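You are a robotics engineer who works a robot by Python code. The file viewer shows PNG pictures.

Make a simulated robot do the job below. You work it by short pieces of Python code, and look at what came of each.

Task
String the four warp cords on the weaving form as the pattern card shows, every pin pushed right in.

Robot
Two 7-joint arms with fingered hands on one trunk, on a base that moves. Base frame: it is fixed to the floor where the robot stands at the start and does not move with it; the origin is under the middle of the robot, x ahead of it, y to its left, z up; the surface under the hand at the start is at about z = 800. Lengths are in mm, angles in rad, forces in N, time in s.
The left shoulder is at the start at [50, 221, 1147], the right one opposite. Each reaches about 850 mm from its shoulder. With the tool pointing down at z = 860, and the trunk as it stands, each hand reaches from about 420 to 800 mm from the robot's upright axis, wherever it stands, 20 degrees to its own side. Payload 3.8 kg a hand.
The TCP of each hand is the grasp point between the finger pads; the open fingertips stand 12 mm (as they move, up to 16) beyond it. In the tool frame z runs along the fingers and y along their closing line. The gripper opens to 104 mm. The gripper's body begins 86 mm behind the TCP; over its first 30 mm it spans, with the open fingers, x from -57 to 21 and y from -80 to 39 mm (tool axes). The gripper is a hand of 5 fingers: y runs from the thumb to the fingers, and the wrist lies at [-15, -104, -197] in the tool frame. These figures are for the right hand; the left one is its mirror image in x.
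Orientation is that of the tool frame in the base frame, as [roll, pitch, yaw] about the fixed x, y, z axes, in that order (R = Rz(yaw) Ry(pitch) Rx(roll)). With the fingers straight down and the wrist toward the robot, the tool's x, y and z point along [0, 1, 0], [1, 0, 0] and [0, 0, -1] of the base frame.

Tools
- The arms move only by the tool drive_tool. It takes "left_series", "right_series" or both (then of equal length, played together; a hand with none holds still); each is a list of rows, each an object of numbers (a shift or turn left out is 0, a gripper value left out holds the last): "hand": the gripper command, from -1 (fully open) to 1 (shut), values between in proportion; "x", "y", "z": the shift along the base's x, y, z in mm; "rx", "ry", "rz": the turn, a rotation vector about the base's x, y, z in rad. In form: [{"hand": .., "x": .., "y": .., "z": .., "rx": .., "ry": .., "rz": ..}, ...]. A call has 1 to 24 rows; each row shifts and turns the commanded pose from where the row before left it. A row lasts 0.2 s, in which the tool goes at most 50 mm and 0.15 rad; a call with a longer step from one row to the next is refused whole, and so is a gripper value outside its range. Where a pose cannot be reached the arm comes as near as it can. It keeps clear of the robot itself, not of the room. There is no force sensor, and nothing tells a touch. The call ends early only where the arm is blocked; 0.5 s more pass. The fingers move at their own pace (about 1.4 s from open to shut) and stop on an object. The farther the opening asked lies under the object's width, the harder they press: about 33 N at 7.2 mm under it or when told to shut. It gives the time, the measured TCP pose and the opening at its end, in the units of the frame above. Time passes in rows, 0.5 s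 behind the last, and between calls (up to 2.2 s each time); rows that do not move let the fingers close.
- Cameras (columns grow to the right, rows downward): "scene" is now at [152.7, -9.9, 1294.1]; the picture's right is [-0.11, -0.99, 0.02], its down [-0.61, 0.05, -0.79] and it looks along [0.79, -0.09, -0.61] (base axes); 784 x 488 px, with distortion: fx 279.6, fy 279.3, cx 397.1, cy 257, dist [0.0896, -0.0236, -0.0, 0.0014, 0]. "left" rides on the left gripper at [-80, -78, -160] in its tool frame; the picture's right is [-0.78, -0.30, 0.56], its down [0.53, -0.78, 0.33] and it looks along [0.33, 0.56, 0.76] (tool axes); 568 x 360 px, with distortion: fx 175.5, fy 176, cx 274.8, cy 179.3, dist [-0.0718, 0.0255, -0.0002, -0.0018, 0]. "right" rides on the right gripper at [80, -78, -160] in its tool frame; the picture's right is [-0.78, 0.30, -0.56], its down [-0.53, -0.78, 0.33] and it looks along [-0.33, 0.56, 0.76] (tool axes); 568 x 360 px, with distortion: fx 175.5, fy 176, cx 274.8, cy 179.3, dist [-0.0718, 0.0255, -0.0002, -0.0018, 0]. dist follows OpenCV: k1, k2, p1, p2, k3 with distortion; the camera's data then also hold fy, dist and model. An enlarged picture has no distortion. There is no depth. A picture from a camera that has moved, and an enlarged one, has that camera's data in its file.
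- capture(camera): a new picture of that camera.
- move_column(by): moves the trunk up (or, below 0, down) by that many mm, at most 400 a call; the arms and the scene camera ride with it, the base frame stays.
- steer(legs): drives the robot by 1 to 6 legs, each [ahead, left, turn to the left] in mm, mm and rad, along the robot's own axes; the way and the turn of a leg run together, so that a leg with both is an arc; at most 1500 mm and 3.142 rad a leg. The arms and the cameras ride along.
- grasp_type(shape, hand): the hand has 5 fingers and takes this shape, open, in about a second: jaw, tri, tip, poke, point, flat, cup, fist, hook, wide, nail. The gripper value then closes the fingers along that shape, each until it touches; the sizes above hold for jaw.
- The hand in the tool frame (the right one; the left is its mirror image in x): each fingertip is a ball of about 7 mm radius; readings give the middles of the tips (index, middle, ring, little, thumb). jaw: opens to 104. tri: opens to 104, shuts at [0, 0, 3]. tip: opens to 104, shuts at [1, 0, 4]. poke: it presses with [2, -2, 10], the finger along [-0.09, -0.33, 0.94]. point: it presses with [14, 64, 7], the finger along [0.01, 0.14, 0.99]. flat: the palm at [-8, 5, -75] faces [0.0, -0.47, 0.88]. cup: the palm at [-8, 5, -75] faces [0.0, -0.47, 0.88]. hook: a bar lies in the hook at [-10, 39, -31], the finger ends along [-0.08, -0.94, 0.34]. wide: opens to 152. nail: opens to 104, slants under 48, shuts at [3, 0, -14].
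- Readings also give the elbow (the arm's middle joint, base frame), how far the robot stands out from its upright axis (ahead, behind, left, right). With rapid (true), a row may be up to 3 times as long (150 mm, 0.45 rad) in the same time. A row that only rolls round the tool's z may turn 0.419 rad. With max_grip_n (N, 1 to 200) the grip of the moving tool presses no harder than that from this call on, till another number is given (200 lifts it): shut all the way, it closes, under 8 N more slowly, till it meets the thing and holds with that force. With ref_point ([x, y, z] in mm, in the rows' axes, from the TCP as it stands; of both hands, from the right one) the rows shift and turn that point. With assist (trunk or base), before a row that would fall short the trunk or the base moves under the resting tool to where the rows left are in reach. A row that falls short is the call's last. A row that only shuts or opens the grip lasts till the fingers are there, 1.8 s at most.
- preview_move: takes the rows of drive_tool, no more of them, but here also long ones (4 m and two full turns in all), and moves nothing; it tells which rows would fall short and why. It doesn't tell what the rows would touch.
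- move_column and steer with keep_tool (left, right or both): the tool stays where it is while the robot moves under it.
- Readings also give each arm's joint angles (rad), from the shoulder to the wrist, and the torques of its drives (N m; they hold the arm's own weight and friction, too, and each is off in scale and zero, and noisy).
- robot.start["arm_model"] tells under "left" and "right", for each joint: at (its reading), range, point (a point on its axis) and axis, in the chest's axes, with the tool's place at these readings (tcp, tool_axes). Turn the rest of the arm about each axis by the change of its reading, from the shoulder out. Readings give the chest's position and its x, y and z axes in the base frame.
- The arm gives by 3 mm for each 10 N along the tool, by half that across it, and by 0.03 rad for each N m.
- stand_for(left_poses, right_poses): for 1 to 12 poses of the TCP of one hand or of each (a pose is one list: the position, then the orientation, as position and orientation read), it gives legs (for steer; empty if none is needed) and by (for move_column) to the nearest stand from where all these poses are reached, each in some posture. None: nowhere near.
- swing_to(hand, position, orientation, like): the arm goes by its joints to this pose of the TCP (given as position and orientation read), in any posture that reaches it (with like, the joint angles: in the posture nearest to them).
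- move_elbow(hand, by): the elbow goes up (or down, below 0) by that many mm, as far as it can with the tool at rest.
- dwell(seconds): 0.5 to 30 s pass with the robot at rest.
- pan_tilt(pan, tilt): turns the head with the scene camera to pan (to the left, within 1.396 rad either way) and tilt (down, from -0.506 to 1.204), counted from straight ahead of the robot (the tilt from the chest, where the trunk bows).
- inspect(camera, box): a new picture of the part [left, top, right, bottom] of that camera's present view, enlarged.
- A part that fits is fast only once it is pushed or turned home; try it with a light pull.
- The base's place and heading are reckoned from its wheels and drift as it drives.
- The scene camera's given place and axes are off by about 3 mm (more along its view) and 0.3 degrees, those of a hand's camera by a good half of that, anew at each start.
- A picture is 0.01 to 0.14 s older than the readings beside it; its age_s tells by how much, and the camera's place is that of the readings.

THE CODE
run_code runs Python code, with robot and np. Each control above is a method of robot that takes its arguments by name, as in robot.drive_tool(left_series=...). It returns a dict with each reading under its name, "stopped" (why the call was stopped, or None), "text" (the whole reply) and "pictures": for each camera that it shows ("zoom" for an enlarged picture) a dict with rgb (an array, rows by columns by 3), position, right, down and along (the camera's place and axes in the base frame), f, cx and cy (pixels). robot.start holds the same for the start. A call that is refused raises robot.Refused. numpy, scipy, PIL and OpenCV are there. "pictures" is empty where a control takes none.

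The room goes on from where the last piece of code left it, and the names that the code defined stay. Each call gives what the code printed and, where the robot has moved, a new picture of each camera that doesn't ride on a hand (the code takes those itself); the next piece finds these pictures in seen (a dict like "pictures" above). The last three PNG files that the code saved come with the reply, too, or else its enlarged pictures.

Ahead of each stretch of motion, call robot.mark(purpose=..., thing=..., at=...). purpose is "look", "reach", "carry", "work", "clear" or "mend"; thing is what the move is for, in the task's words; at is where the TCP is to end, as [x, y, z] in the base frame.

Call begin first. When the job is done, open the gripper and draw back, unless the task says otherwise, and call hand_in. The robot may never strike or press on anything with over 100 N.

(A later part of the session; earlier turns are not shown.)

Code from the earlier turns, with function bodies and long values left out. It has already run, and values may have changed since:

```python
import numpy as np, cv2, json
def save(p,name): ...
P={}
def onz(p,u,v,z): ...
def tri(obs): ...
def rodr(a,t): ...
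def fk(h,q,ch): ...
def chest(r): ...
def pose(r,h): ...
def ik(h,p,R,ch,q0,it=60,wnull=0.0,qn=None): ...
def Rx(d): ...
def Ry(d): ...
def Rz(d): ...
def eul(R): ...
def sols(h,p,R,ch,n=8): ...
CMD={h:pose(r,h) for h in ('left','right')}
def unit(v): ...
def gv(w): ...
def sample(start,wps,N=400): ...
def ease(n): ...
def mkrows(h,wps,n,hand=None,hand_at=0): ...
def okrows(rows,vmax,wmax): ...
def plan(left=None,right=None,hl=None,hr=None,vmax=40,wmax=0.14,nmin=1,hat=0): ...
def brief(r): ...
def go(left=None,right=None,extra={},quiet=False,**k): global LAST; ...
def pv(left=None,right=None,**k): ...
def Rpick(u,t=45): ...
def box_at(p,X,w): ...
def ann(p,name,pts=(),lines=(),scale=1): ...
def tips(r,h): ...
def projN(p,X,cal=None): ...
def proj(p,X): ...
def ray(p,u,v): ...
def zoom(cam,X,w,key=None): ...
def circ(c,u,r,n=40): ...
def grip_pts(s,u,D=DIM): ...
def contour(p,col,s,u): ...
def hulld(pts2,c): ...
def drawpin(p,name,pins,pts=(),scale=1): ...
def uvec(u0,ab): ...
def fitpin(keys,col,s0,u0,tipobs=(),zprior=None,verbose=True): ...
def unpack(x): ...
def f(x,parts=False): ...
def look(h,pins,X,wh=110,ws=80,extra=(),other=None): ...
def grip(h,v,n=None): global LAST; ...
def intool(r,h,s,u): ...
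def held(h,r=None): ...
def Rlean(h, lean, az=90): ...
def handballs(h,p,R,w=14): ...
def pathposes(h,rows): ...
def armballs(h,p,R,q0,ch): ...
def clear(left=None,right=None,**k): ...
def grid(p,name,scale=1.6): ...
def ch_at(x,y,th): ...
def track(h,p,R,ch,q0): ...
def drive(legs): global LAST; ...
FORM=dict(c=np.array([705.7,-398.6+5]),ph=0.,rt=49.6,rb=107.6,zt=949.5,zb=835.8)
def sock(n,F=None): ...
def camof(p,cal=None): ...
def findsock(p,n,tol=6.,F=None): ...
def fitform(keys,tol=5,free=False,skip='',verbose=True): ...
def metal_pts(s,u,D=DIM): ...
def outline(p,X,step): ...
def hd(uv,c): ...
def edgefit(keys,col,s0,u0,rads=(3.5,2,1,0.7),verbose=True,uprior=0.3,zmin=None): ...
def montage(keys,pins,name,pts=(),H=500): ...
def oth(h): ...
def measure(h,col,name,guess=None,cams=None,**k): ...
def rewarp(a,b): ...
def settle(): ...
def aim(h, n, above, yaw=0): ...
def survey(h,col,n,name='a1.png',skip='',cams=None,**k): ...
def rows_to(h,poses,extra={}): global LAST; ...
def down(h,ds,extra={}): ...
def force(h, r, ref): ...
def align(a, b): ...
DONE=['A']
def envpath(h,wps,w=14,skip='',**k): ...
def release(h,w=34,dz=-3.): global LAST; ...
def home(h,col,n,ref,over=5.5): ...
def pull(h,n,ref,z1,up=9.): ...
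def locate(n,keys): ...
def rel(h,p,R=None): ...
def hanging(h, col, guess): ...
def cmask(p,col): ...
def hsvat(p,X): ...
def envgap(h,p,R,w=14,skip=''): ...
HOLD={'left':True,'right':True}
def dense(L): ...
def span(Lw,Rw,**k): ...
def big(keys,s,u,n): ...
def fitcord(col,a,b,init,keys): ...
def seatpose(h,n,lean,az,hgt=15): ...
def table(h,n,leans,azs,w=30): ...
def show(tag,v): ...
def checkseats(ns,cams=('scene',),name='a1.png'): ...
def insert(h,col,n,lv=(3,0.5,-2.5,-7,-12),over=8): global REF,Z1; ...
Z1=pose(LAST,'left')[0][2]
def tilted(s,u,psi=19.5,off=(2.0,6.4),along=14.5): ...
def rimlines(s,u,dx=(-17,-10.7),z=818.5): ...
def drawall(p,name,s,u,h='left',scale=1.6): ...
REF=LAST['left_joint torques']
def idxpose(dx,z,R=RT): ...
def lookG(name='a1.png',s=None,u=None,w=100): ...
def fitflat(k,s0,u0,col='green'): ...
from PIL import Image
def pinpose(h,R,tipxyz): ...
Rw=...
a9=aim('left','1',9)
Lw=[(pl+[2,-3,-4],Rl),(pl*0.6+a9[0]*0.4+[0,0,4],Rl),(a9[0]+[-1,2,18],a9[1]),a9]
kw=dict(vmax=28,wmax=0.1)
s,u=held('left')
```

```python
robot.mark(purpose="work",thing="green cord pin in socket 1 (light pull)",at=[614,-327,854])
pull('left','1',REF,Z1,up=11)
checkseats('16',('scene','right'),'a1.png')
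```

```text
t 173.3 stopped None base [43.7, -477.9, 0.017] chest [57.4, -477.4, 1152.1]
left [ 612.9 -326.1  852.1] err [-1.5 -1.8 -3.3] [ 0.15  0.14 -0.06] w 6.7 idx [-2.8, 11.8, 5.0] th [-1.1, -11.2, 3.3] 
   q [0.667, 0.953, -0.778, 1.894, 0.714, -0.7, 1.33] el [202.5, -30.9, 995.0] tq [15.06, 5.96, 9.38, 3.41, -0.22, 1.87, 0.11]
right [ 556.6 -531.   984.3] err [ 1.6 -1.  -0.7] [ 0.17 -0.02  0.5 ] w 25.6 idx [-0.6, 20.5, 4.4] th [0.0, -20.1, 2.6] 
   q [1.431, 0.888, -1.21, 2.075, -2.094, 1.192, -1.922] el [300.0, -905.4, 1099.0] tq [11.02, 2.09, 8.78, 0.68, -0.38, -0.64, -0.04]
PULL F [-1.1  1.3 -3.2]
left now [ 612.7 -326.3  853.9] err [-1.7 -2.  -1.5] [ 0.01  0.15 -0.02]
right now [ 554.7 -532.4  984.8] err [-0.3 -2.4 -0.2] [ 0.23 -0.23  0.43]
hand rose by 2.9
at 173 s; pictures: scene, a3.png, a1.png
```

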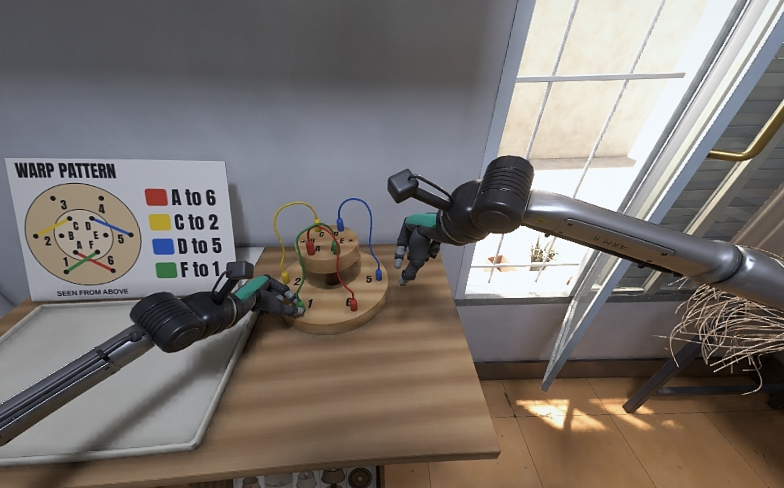

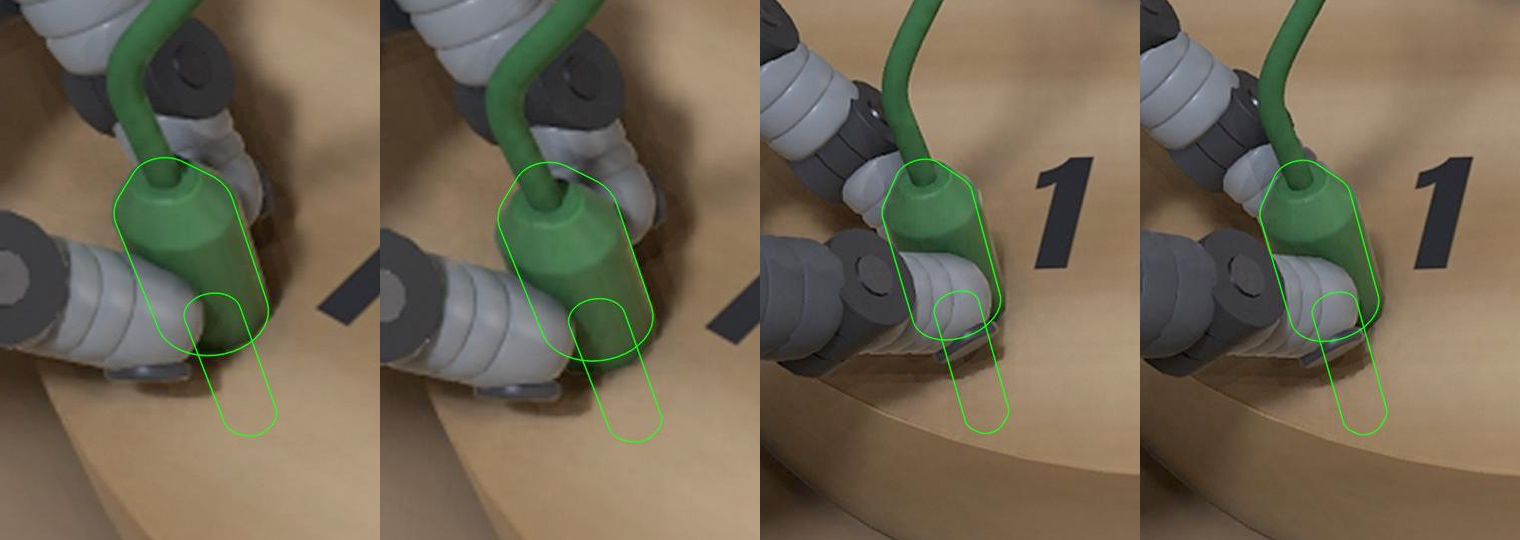

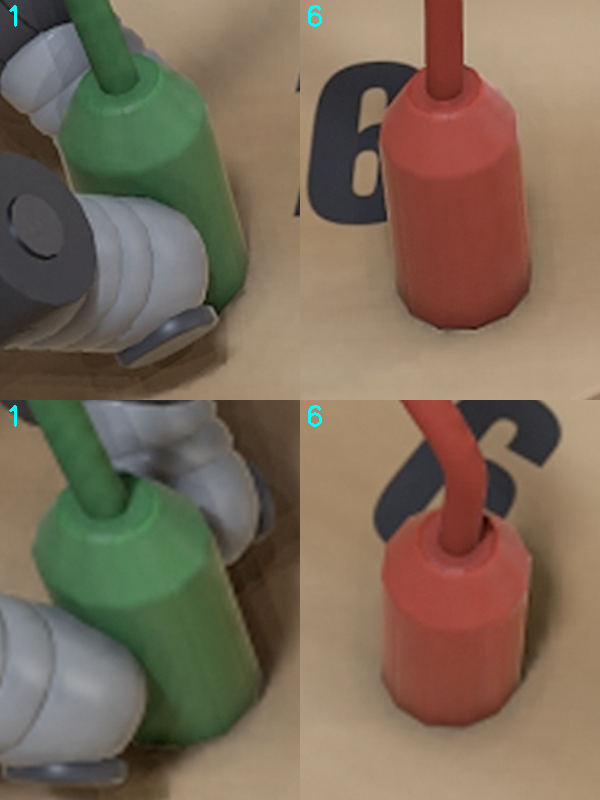

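```python
robot.mark(purpose="clear",thing="green cord pin in socket 1",at=[520,-200,960])
release('left',w=32,dz=-3); HOLD['left']=False
if '1' not in DONE: DONE.append('1')
settle()
checkseats('16',('scene','right'),'a1.png')
pl,Rl=CMD['left']
Lw=[(pl+[-8,25,14],Rl),(pl+[-45,75,55],Rlean('left',36,80)),([520,-200,960],Rlean('left',25,88))]
kw=dict(vmax=32,wmax=0.1)
pv(left=Lw,**kw); clear(left=Lw,**kw); envpath('left',Lw,40,skip='1',**kw)
```

```text
released, width 25.7 None
left now [ 612.3 -326.7  852. ] err [-2.1 -2.4 -0.5] [0.08 0.03 0.08]
right now [ 554.7 -532.3  984.4] err [-0.3 -2.3 -0.6] [ 0.23 -0.21  0.44]
8 rows: every row is in reach
left fingertips at the last pose, as now bent (base frame): [[543.0, -204.0, 955.0], [514.0, -172.0, 1003.0], [510.0, -155.0, 1003.0], [510.0, -141.0, 1003.0], [495.0, -204.0, 956.0]]
arm gap [206, 217, 226, 233, 241, 247, 250, 251]
left room gaps {'top': (49, 2), 'base': (13, 0), 'A': (87, 2), '6': (106, 5), 'C': (129, 2), '2': (49, 2), 'D': (161, 2), '5': (186, 0), 'F': (127, 1), 'red': (108, 3), 'yellow': (51, 2), 'blue': (178, 2), 'card': (163, 18)}
at 175 s; pictures: scene, a1.png
```

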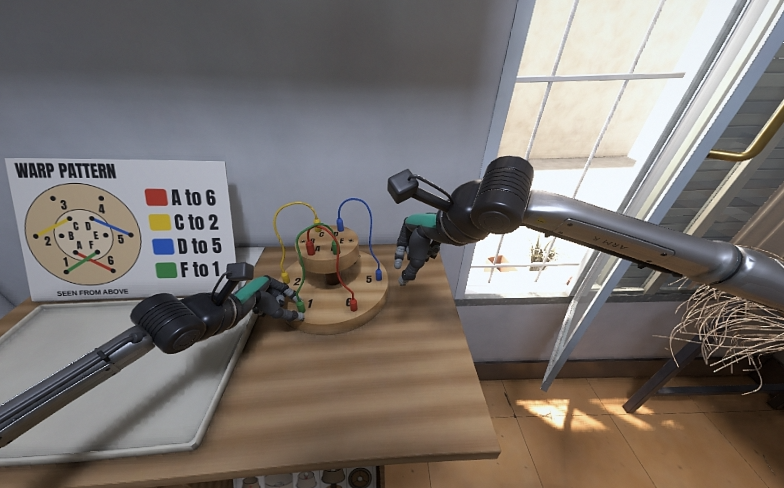

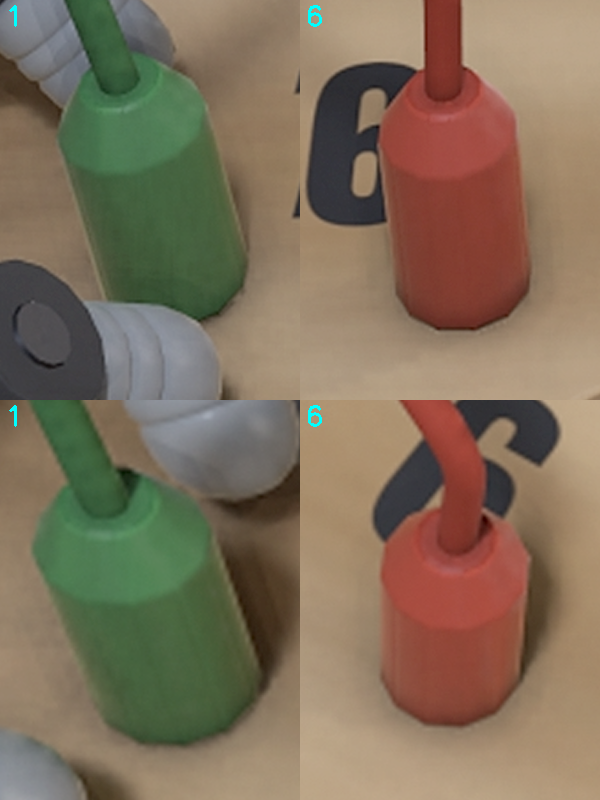

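```python
checkseats('ACDF',('scene','right'),'a1.png')
checkseats('6251',('scene','right'),'a2.png')
checkseats('ACDF62',('left',),'a3.png')
```

```text
at 175 s; pictures: a1.png, a2.png, a3.png
```

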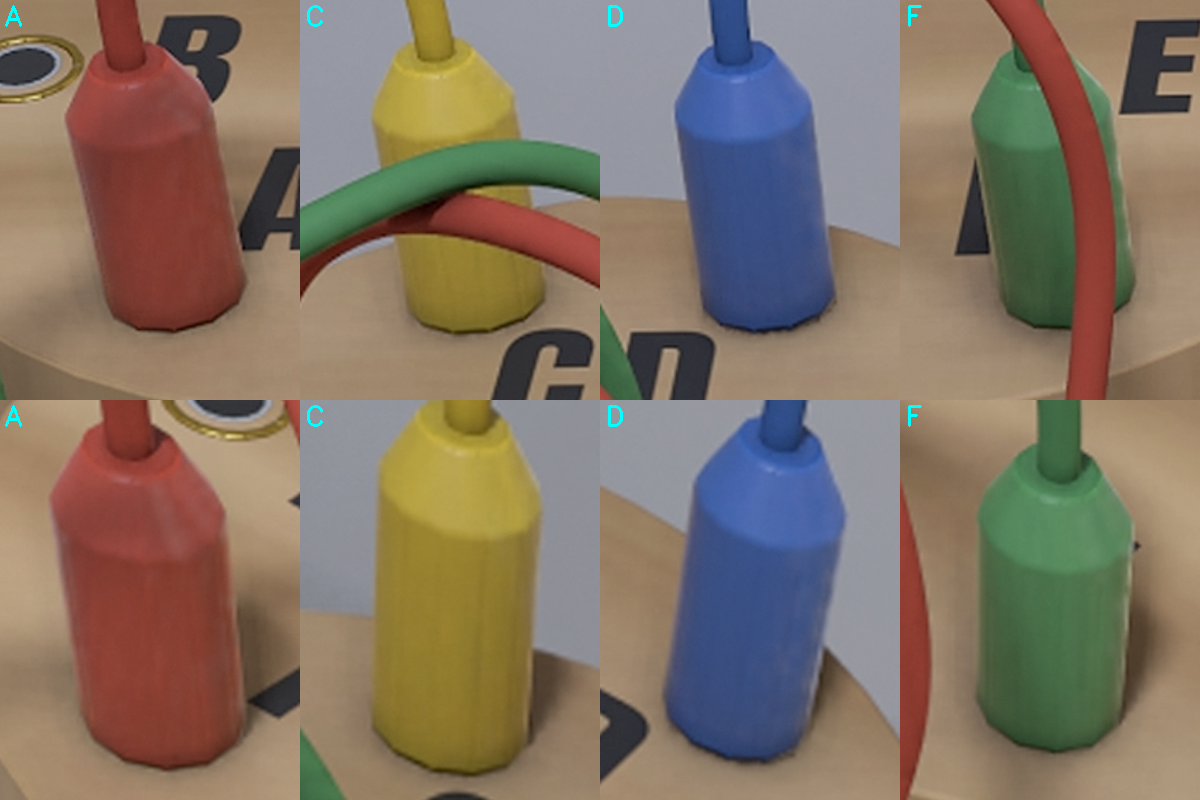

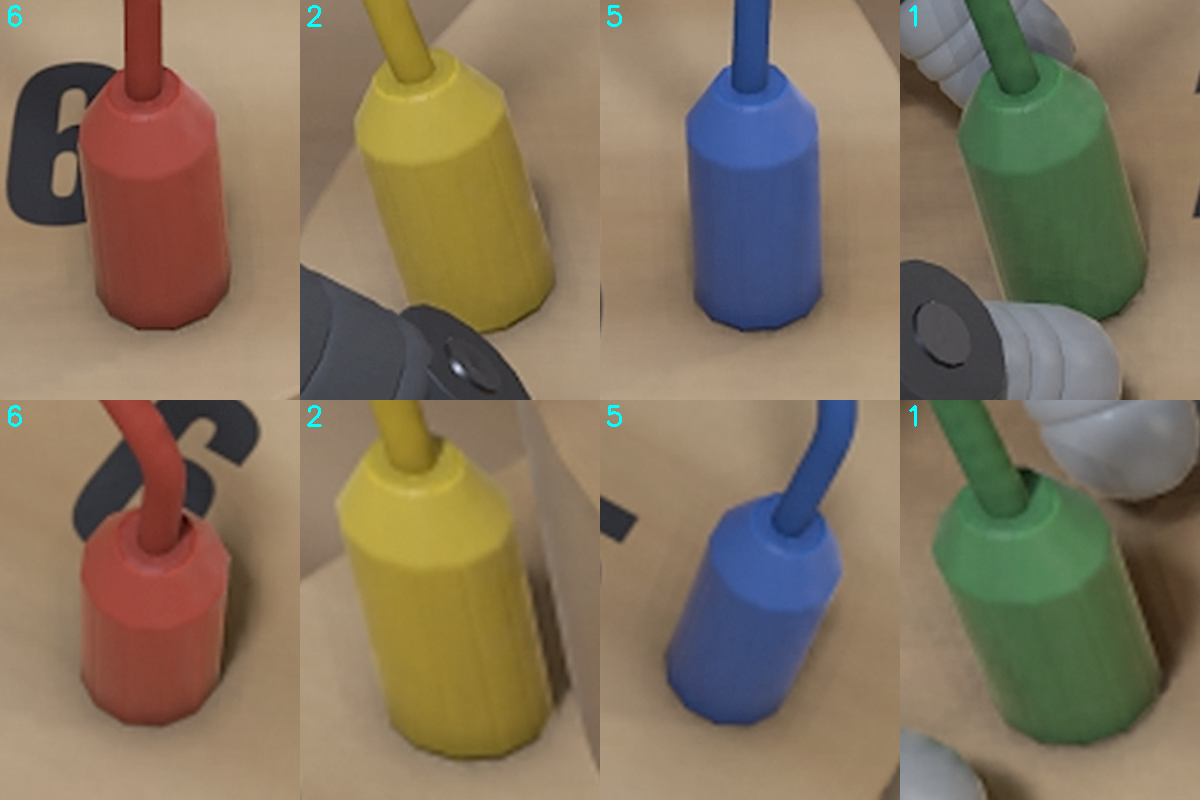

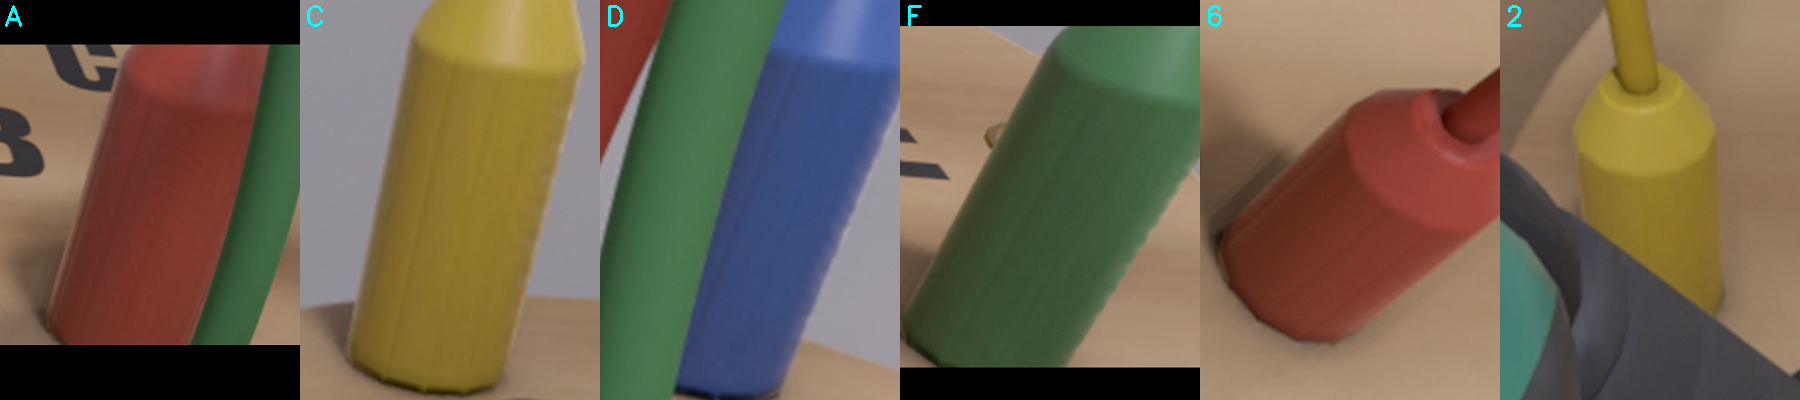

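```python
rows=[]
for cam in ('left','right','scene'):
    row=[]
    for n in 'ACDF':
        X=sock(n)+[0,0,1]; z=zoom(cam,X,30,'kk'); sc=z['f']/np.linalg.norm(X-z['position']); c=proj(z,X)
        k=18/sc
        M=np.array([[k,0,200-c[0]*k],[0,k,130-c[1]*k]]); im=cv2.warpAffine(z['rgb'],M,(400,300),flags=cv2.INTER_CUBIC)
        im=(255*(im/255.)**0.65).astype(np.uint8); cv2.putText(im,n+' '+cam,(5,25),0,0.8,(0,255,255),2); row.append(im)
    rows.append(np.hstack(row))
Image.fromarray(np.vstack(rows)).save('a1.png')
```

```text
at 175 s; pictures: a1.png
```

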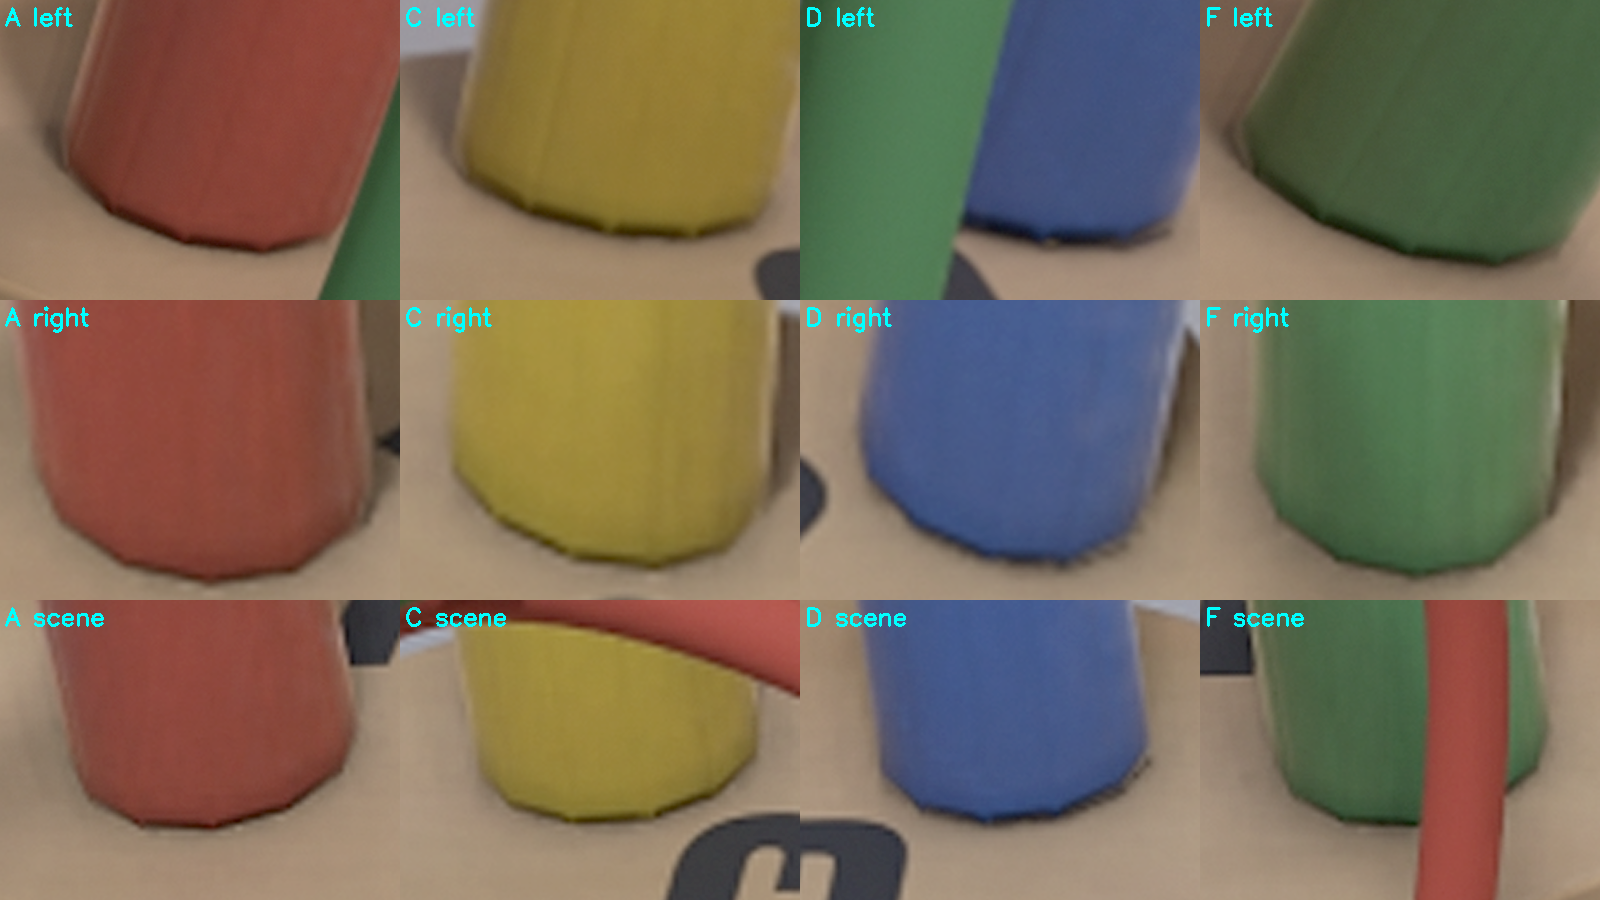

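```python
keys=[]
c=np.r_[FORM['c'],900.]
for cam in ('scene','left','right'):
    full=robot.capture(camera=cam)['pictures'][cam];d=np.linalg.norm(c-full['position'])
    zoom(cam,c+[0,0,20],min(full['f']*330/d,400),'f'+cam[0]);keys.append('f'+cam[0])
fitform(keys,tol=4,skip=''.join(DONE))
for n,col in zip('ACDF6251',('red','yellow','blue','green')*2):
    ks=[]
    for cam in ('scene','left','right'):
        X=sock(n)+[0,0,14]
        full=robot.capture(camera=cam)['pictures'][cam];d=np.linalg.norm(X-full['position'])
        try:
            z=zoom(cam,X,max(full['f']*90/d,full['rgb'].shape[1]/7),'m'+cam); z['fix']=P['f'+cam[0]].get('fix',0); ks.append('m'+cam)
        except Exception as e: print(cam,e)
    try:
        s,u=edgefit(ks,col,sock(n)+[0,0,0.3],np.array([0,0,-1.]),rads=(2,1.2,0.8),zmin=sock(n)[2]+0.5,verbose=False)
        print(n,'shoulder - socket',(s-sock(n)).round(2),'top z',round((s-24*u)[2]-sock(n)[2],2),'tilt',np.degrees(u[:2]).round(1))
    except Exception as e: print(n,e)
```

```text
{'c': array([ 707.697, -390.055]), 'ph': np.float64(2.581), 'rt': np.float64(49.906), 'rb': np.float64(107.689), 'zt': np.float64(949.311), 'zb': np.float64(836.034)}
  fs [ 0.1  0.2 -0.2 -0.5 -0.1 -0.6] [('B', 0.16), ('E', 0.17)]
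  fl [ 0.1 -0.1  0.   0.3  0.4  0.1] [('B', 0.03), ('3', 0.05)]
  fr [-0.  -0.3 -0.  -0.3  0.4 -0.3] [('B', 0.07), ('E', 0.26), ('4', 0.08)]
A shoulder - socket [-0.29 -0.08 -0.58] top z 23.41 tilt [-1.2 -0.7]
C shoulder - socket [-0.75 -0.47  0.17] top z 24.17 tilt [-1.1 -0.1]
D shoulder - socket [-0.73 -0.23  0.06] top z 24.06 tilt [-0.2 -0.5]
F shoulder - socket [-0.57 -0.22 -0.35] top z 23.64 tilt [-1.2 -0.5]
6 shoulder - socket [-0.97 -0.01 -0.52] top z 23.47 tilt [-1.3  0.2]
2 shoulder - socket [-0.57 -0.37 -0.14] top z 23.85 tilt [-1.  -1.3]
5 shoulder - socket [-1.18 -0.13 -0.12] top z 23.88 tilt [-0.5 -0.5]
1 shoulder - socket [-0.1  -0.16 -0.28] top z 23.71 tilt [-0.3 -1.3]
at 175 s; pictures: 1401_zoom.png, 1404_zoom.png, 1407_zoom.png
```

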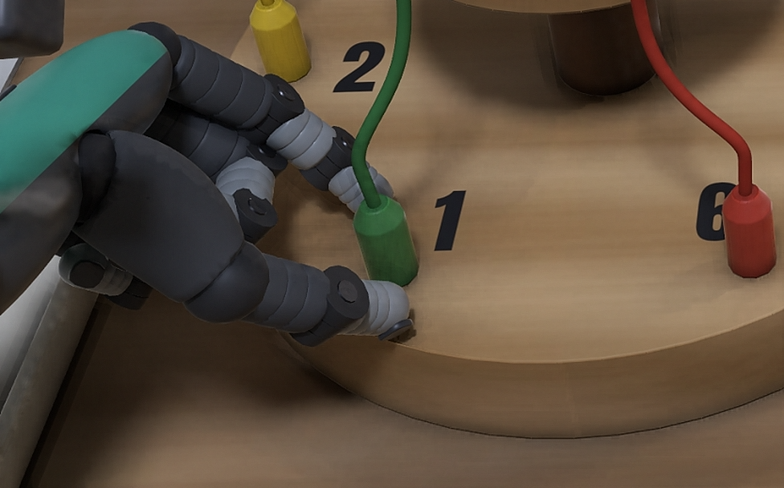

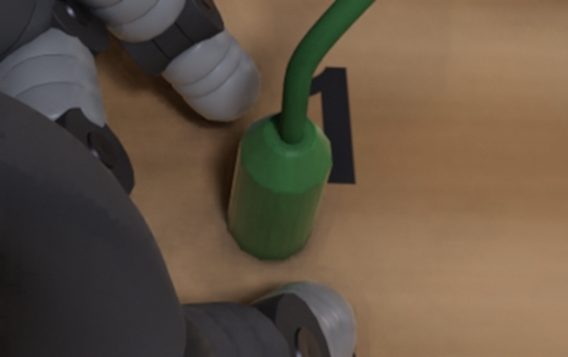

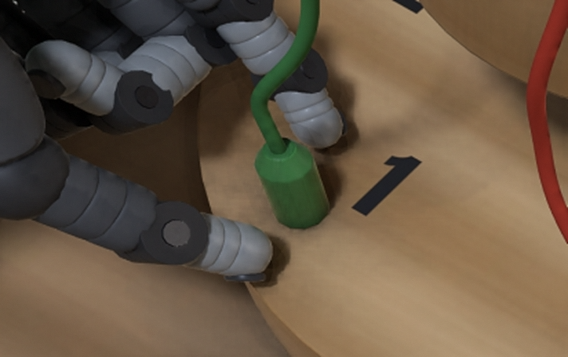

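```python
pl,Rl=CMD['left']; pr,Rr=CMD['right']
Lw=[(pl+[-8,25,14],Rl),(pl+[-45,75,55],Rlean('left',36,80)),([510,-200,970],Rlean('left',25,88))]
Rw=[(pr+[-8,-4,2],Rr),(pr+[-25,-12,5],Rr),(pr+[-50,-25,10],Rr)]
kw=dict(vmax=32,wmax=0.1)
a=plan(Lw,Rw,**kw)
for i,(l,r) in enumerate(zip(a['left_series'],a['right_series'])):
    r['hand']=-1.0
    if i>=2: l['hand']=-1.0
print(robot.preview_move(**a)['text']); clear(left=Lw,right=Rw,**kw)
envpath('left',Lw,104,skip='1',**kw); envpath('right',Rw,104,**kw)
for l in a['left_series']: print({k:round(v,2) for k,v in l.items()})
```

```text
every row is in reach
left fingertips at the last pose, as now bent (base frame): [[533.0, -204.0, 965.0], [504.0, -172.0, 1014.0], [500.0, -155.0, 1013.0], [500.0, -141.0, 1013.0], [485.0, -204.0, 967.0]]
right fingertips at the last pose, as now bent (base frame): [[525.0, -553.0, 990.0], [502.0, -582.0, 1035.0], [501.0, -599.0, 1037.0], [501.0, -613.0, 1039.0], [483.0, -558.0, 991.0]]
arm gap [208, 221, 234, 245, 255, 263, 270, 273, 275]
left room gaps {'top': (46, 2), 'base': (13, 0), 'A': (87, 3), '6': (109, 5), 'C': (118, 1), '2': (18, 1), 'D': (151, 1), '5': (185, 0), 'F': (130, 2), 'red': (107, 3), 'yellow': (24, 1), 'blue': (171, 1), 'card': (157, 18)}
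right room gaps {'top': (116, 1), 'base': (156, 0), 'A': (171, 1), '6': (144, 0), 'C': (214, 1), '2': (293, 0), 'D': (178, 1), '5': (159, 0), 'F': (125, 1), '1': (224, 0), 'red': (108, 1), 'yellow': (218, 1), 'blue': (134, 1)}
{'x': -2.58, 'y': 9.93, 'z': 5.14, 'rx': 0.0, 'ry': 0.0, 'rz': 0.0}
{'x': -6.88, 'y': 18.22, 'z': 10.97, 'rx': 0.0, 'ry': 0.0, 'rz': -0.0}
{'x': -12.64, 'y': 20.31, 'z': 14.97, 'rx': 0.02, 'ry': 0.01, 'rz': -0.02, 'hand': -1.0}
{'x': -15.33, 'y': 18.37, 'z': 15.92, 'rx': 0.04, 'ry': 0.02, 'rz': -0.04, 'hand': -1.0}
{'x': -15.54, 'y': 16.38, 'z': 16.59, 'rx': 0.04, 'ry': 0.01, 'rz': -0.04, 'hand': -1.0}
{'x': -16.22, 'y': 15.15, 'z': 17.27, 'rx': 0.05, 'ry': 0.01, 'rz': -0.04, 'hand': -1.0}
{'x': -17.16, 'y': 13.78, 'z': 17.98, 'rx': 0.06, 'ry': 0.01, 'rz': -0.04, 'hand': -1.0}
{'x': -12.56, 'y': 8.67, 'z': 13.02, 'rx': 0.04, 'ry': 0.0, 'rz': -0.03, 'hand': -1.0}
{'x': -5.53, 'y': 3.44, 'z': 5.69, 'rx': 0.02, 'ry': 0.0, 'rz': -0.01, 'hand': -1.0}
at 175 s; pictures: scene
```

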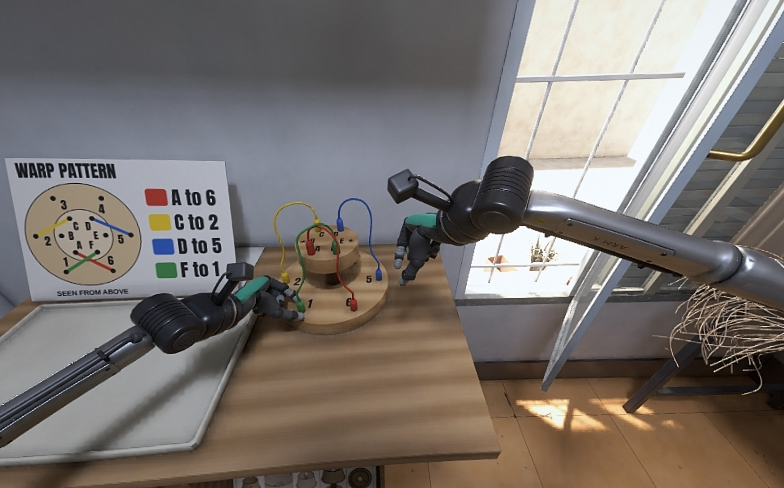

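```python
robot.mark(purpose="clear",thing="strung weaving form",at=[510,-200,970])
LAST=robot.drive_tool(**a)
print(LAST['stopped'],LAST['left_position'],LAST['right_position'],LAST['left_gripper_width'],LAST['right_gripper_width'])
```

```text
None [508.8, -202.7, 968.3] [505.4, -556.7, 995.5] 98.6 92.3
at 177 s; pictures: scene
```

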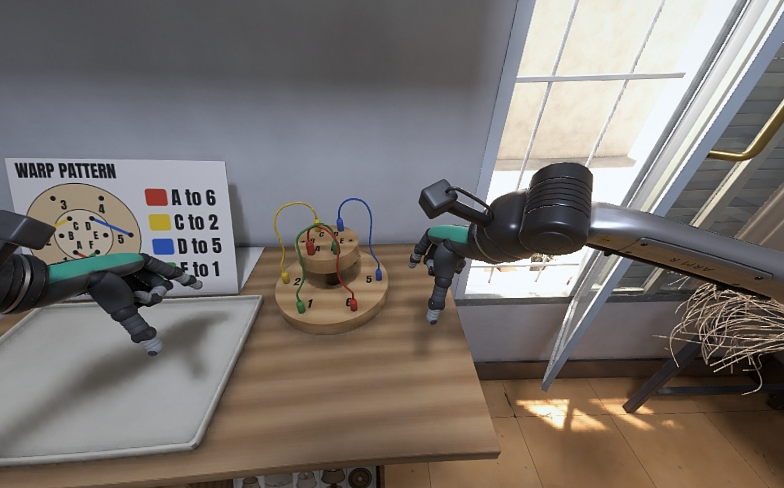

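```python
settle()
z=robot.inspect(camera='scene',box=[0,140,420,350])['pictures']['zoom']; Image.fromarray(z['rgb']).resize((1400,int(1400*z['rgb'].shape[0]/z['rgb'].shape[1])),Image.LANCZOS).save('a1.png')
z=zoom('scene',np.array([680,-390,920.]),200,'zz'); Image.fromarray(z['rgb']).resize((1254,780),Image.LANCZOS).save('a2.png')
checkseats('ACDF',('scene',),'t1.png'); checkseats('6251',('scene',),'t2.png')
Image.fromarray(np.vstack([np.array(Image.open('t1.png')),np.array(Image.open('t2.png'))])).save('a3.png')
import os; os.remove('t1.png'); os.remove('t2.png')
```

```text
left now [ 509.5 -204.4  970.7] err [-105.   119.9  118.2] [ 15.59   3.85 -12.67]
right now [ 504. -556.  994.] err [-51. -26.   9.] [ 0.12 -0.04 -0.23]
at 191 s; pictures: a1.png, a2.png, a3.png
```

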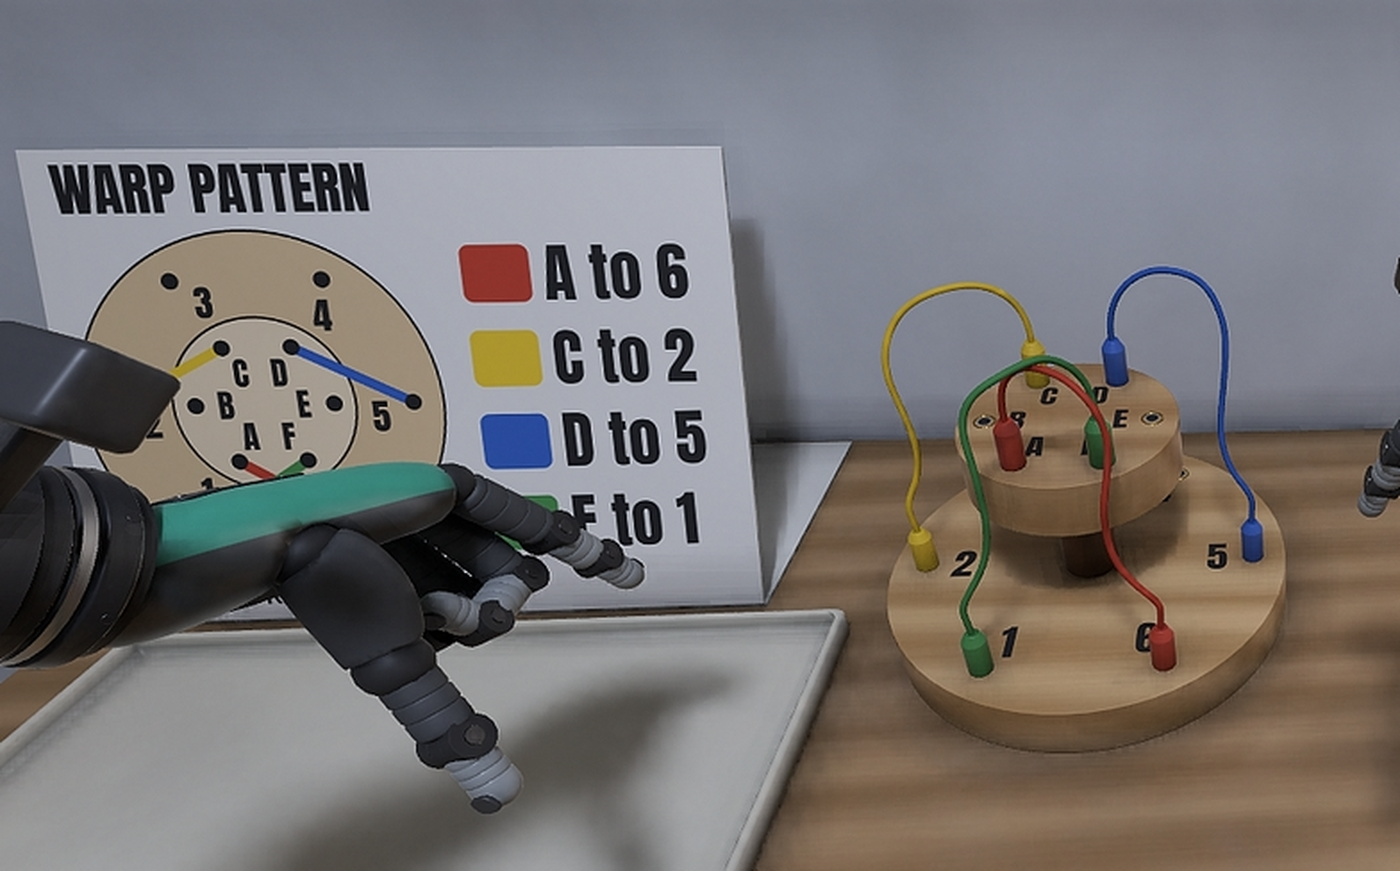

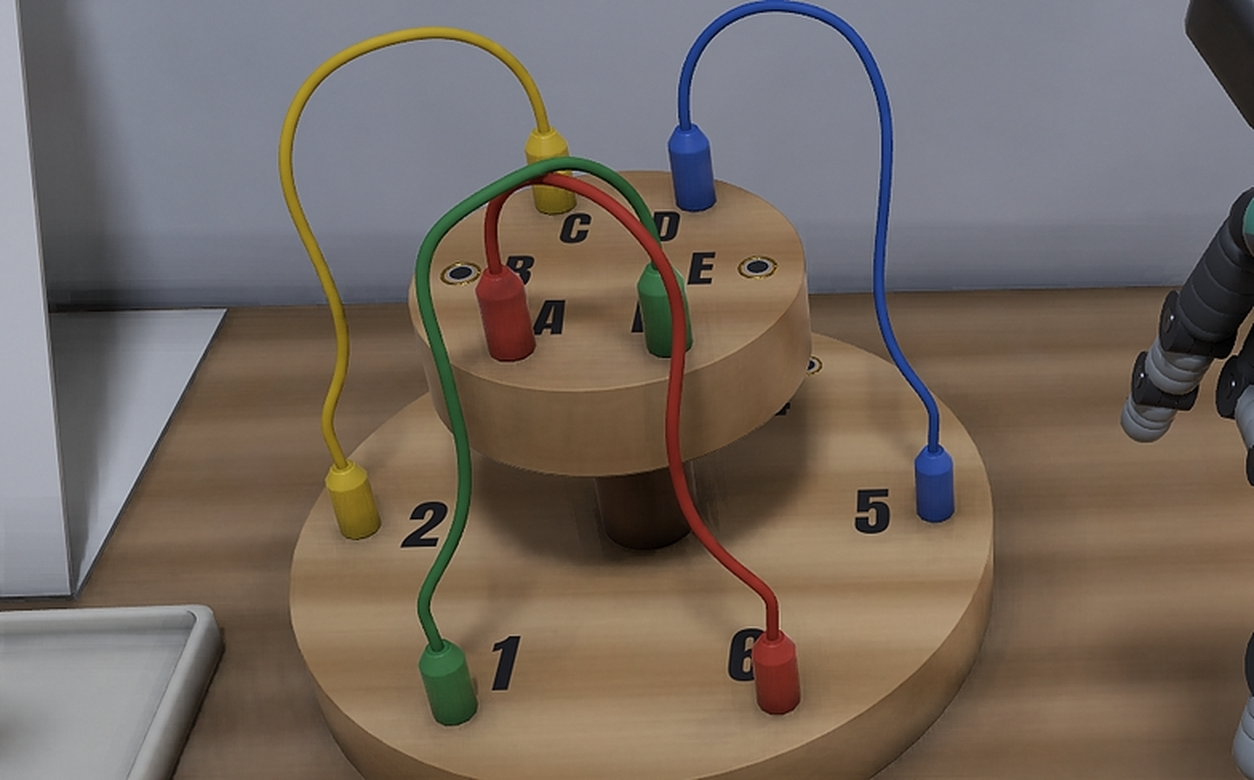

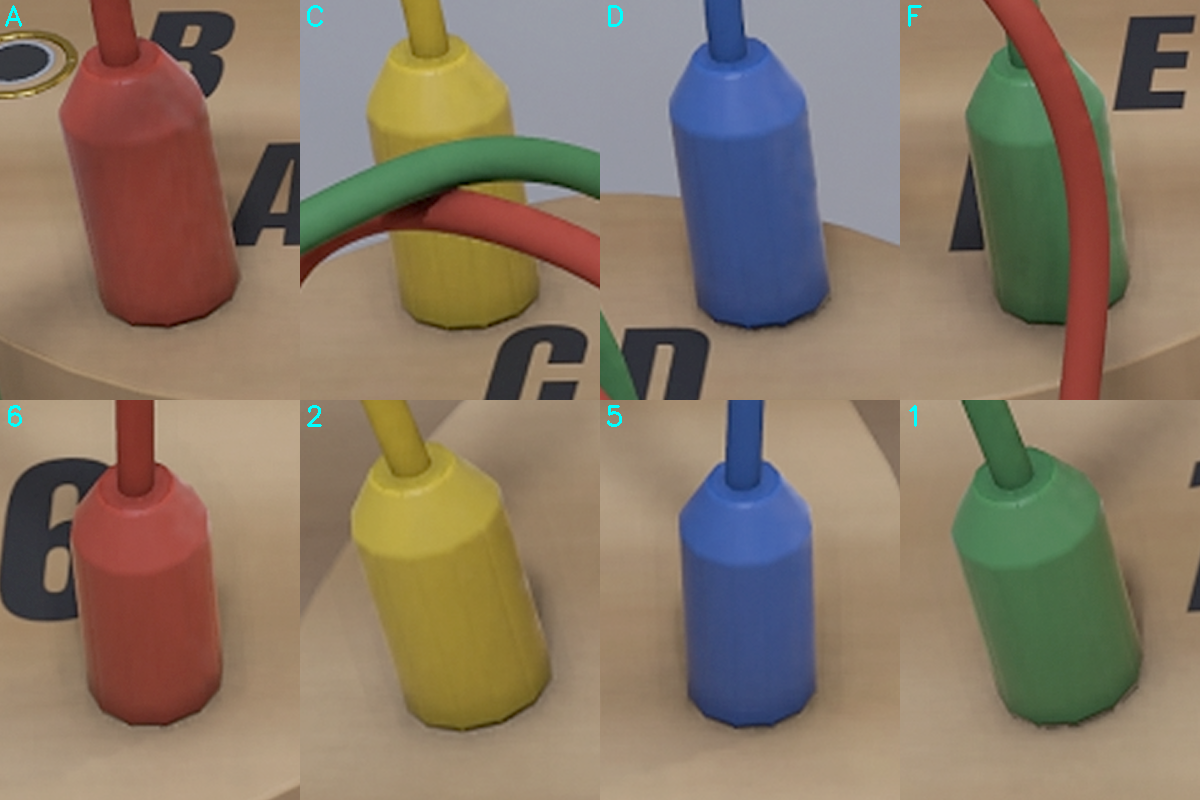

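```python
rows=[]
for cam in ('left','right','scene'):
    row=[]
    for n in '1625':
        X=sock(n)+[0,0,1]; z=zoom(cam,X,30,'kk'); sc=z['f']/np.linalg.norm(X-z['position']); c=proj(z,X)
        k=16/sc
        M=np.array([[k,0,200-c[0]*k],[0,k,130-c[1]*k]]); im=cv2.warpAffine(z['rgb'],M,(400,300),flags=cv2.INTER_CUBIC)
        im=(255*(im/255.)**0.65).astype(np.uint8); cv2.putText(im,n+' '+cam,(5,25),0,0.8,(0,255,255),2); row.append(im)
    rows.append(np.hstack(row))
keys=[]
c=np.r_[FORM['c'],900.]
for cam in ('scene','left','right'):
    full=robot.capture(camera=cam)['pictures'][cam];d=np.linalg.norm(c-full['position'])
    zoom(cam,c+[0,0,20],min(full['f']*330/d,400),'f'+cam[0]);keys.append('f'+cam[0])
fitform(keys,tol=4,skip=''.join(DONE))
for n,col in zip('ACDF6251',('red','yellow','blue','green')*2):
    ks=[]
    for cam in ('scene','left','right'):
        X=sock(n)+[0,0,14]
        full=robot.capture(camera=cam)['pictures'][cam];d=np.linalg.norm(X-full['position'])
        z=zoom(cam,X,max(full['f']*90/d,full['rgb'].shape[1]/7),'m'+cam); z['fix']=P['f'+cam[0]].get('fix',0); ks.append('m'+cam)
    s,u=edgefit(ks,col,sock(n)+[0,0,0.3],np.array([0,0,-1.]),rads=(2,1.2,0.8),zmin=sock(n)[2]+0.5,verbose=False)
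    print(n,'shoulder - socket',(s-sock(n)).round(2),'tilt',np.degrees(u[:2]).round(1))
Image.fromarray(np.vstack(rows)).save('a1.png')
```

```text
{'c': array([ 707.612, -390.214]), 'ph': np.float64(2.578), 'rt': np.float64(49.904), 'rb': np.float64(107.689), 'zt': np.float64(949.395), 'zb': np.float64(836.117)}
  fs [ 0.1  0.2 -0.2 -0.5  0.1 -0.2] [('B', 0.11), ('E', 0.13)]
  fl [-0.6  0.3  0.6  0.3 -0.5 -0.2] [('B', 0.22), ('3', 0.17)]
  fr [ 0.5  0.2 -0.1  0.5  1.4 -0.5] [('B', 0.16), ('E', 0.12), ('4', 0.13)]
A shoulder - socket [-0.46 -0.25 -0.26] tilt [-0.5 -0.2]
C shoulder - socket [-0.11 -0.27 -0.15] tilt [-0.1  0. ]
D shoulder - socket [-0.64 -0.07  0.08] tilt [-1.1 -0.8]
F shoulder - socket [-0.57 -0.17  0.  ] tilt [-0.9 -0.7]
6 shoulder - socket [-0.76 -0.27 -0.18] tilt [-0.9 -0.2]
2 shoulder - socket [-0.46  0.01 -0.51] tilt [-1.1 -0.6]
5 shoulder - socket [-0.36 -0.12 -0.17] tilt [ 0.3 -0.4]
1 shoulder - socket [-0.26  0.13 -0.28] tilt [-0.4  0.1]
at 246 s; pictures: a1.png
```

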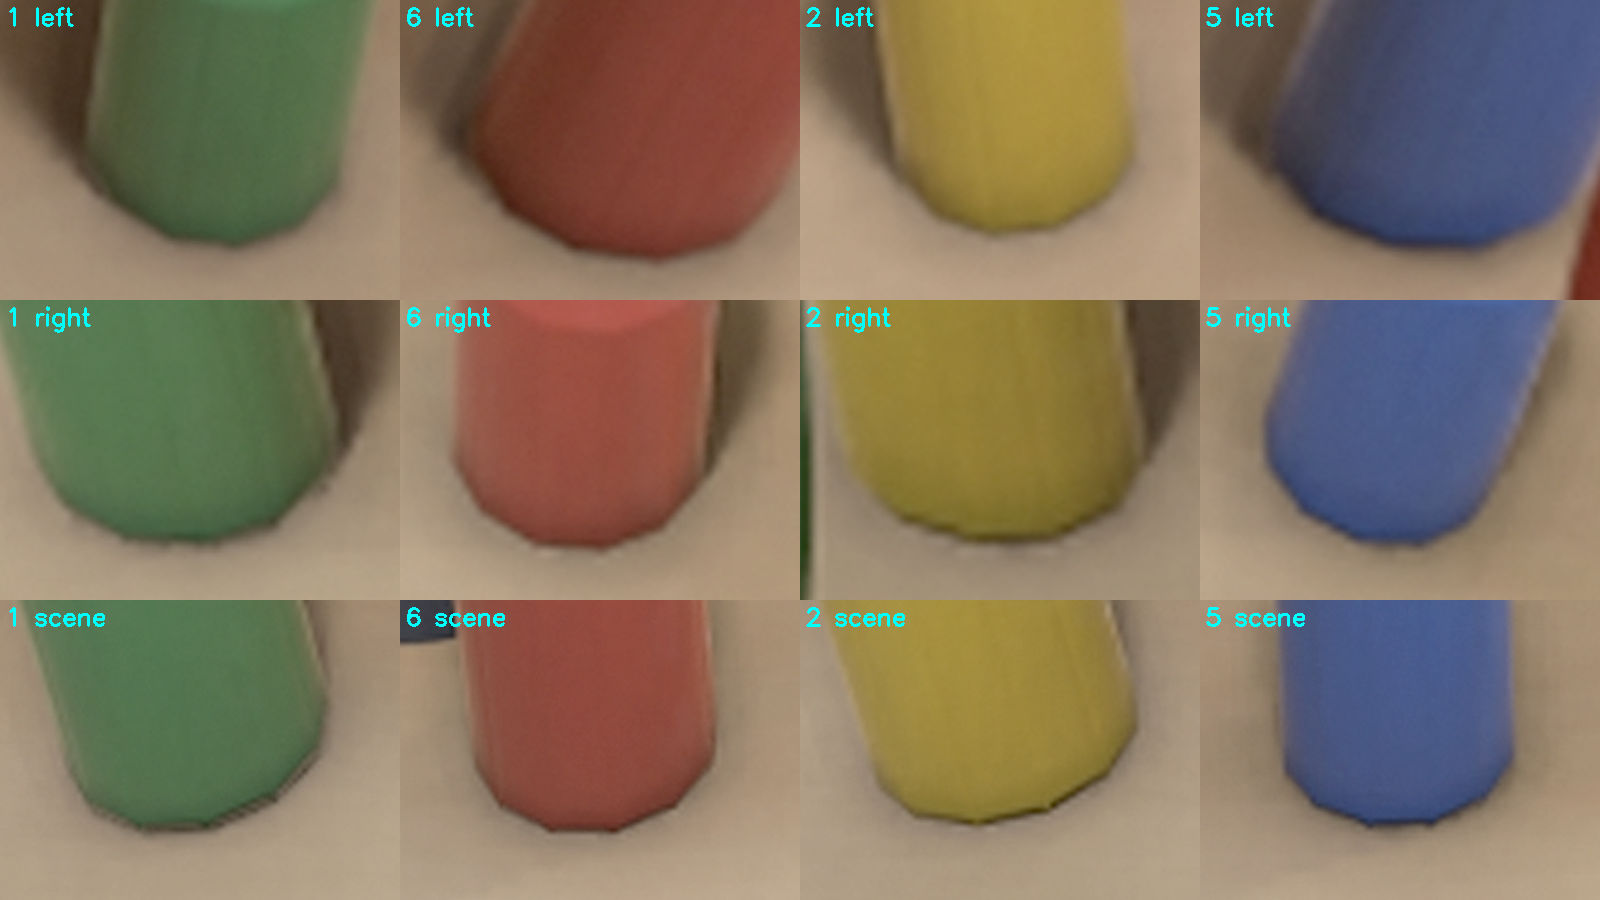

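Request:
hand_in()

```text
Handed in.
```

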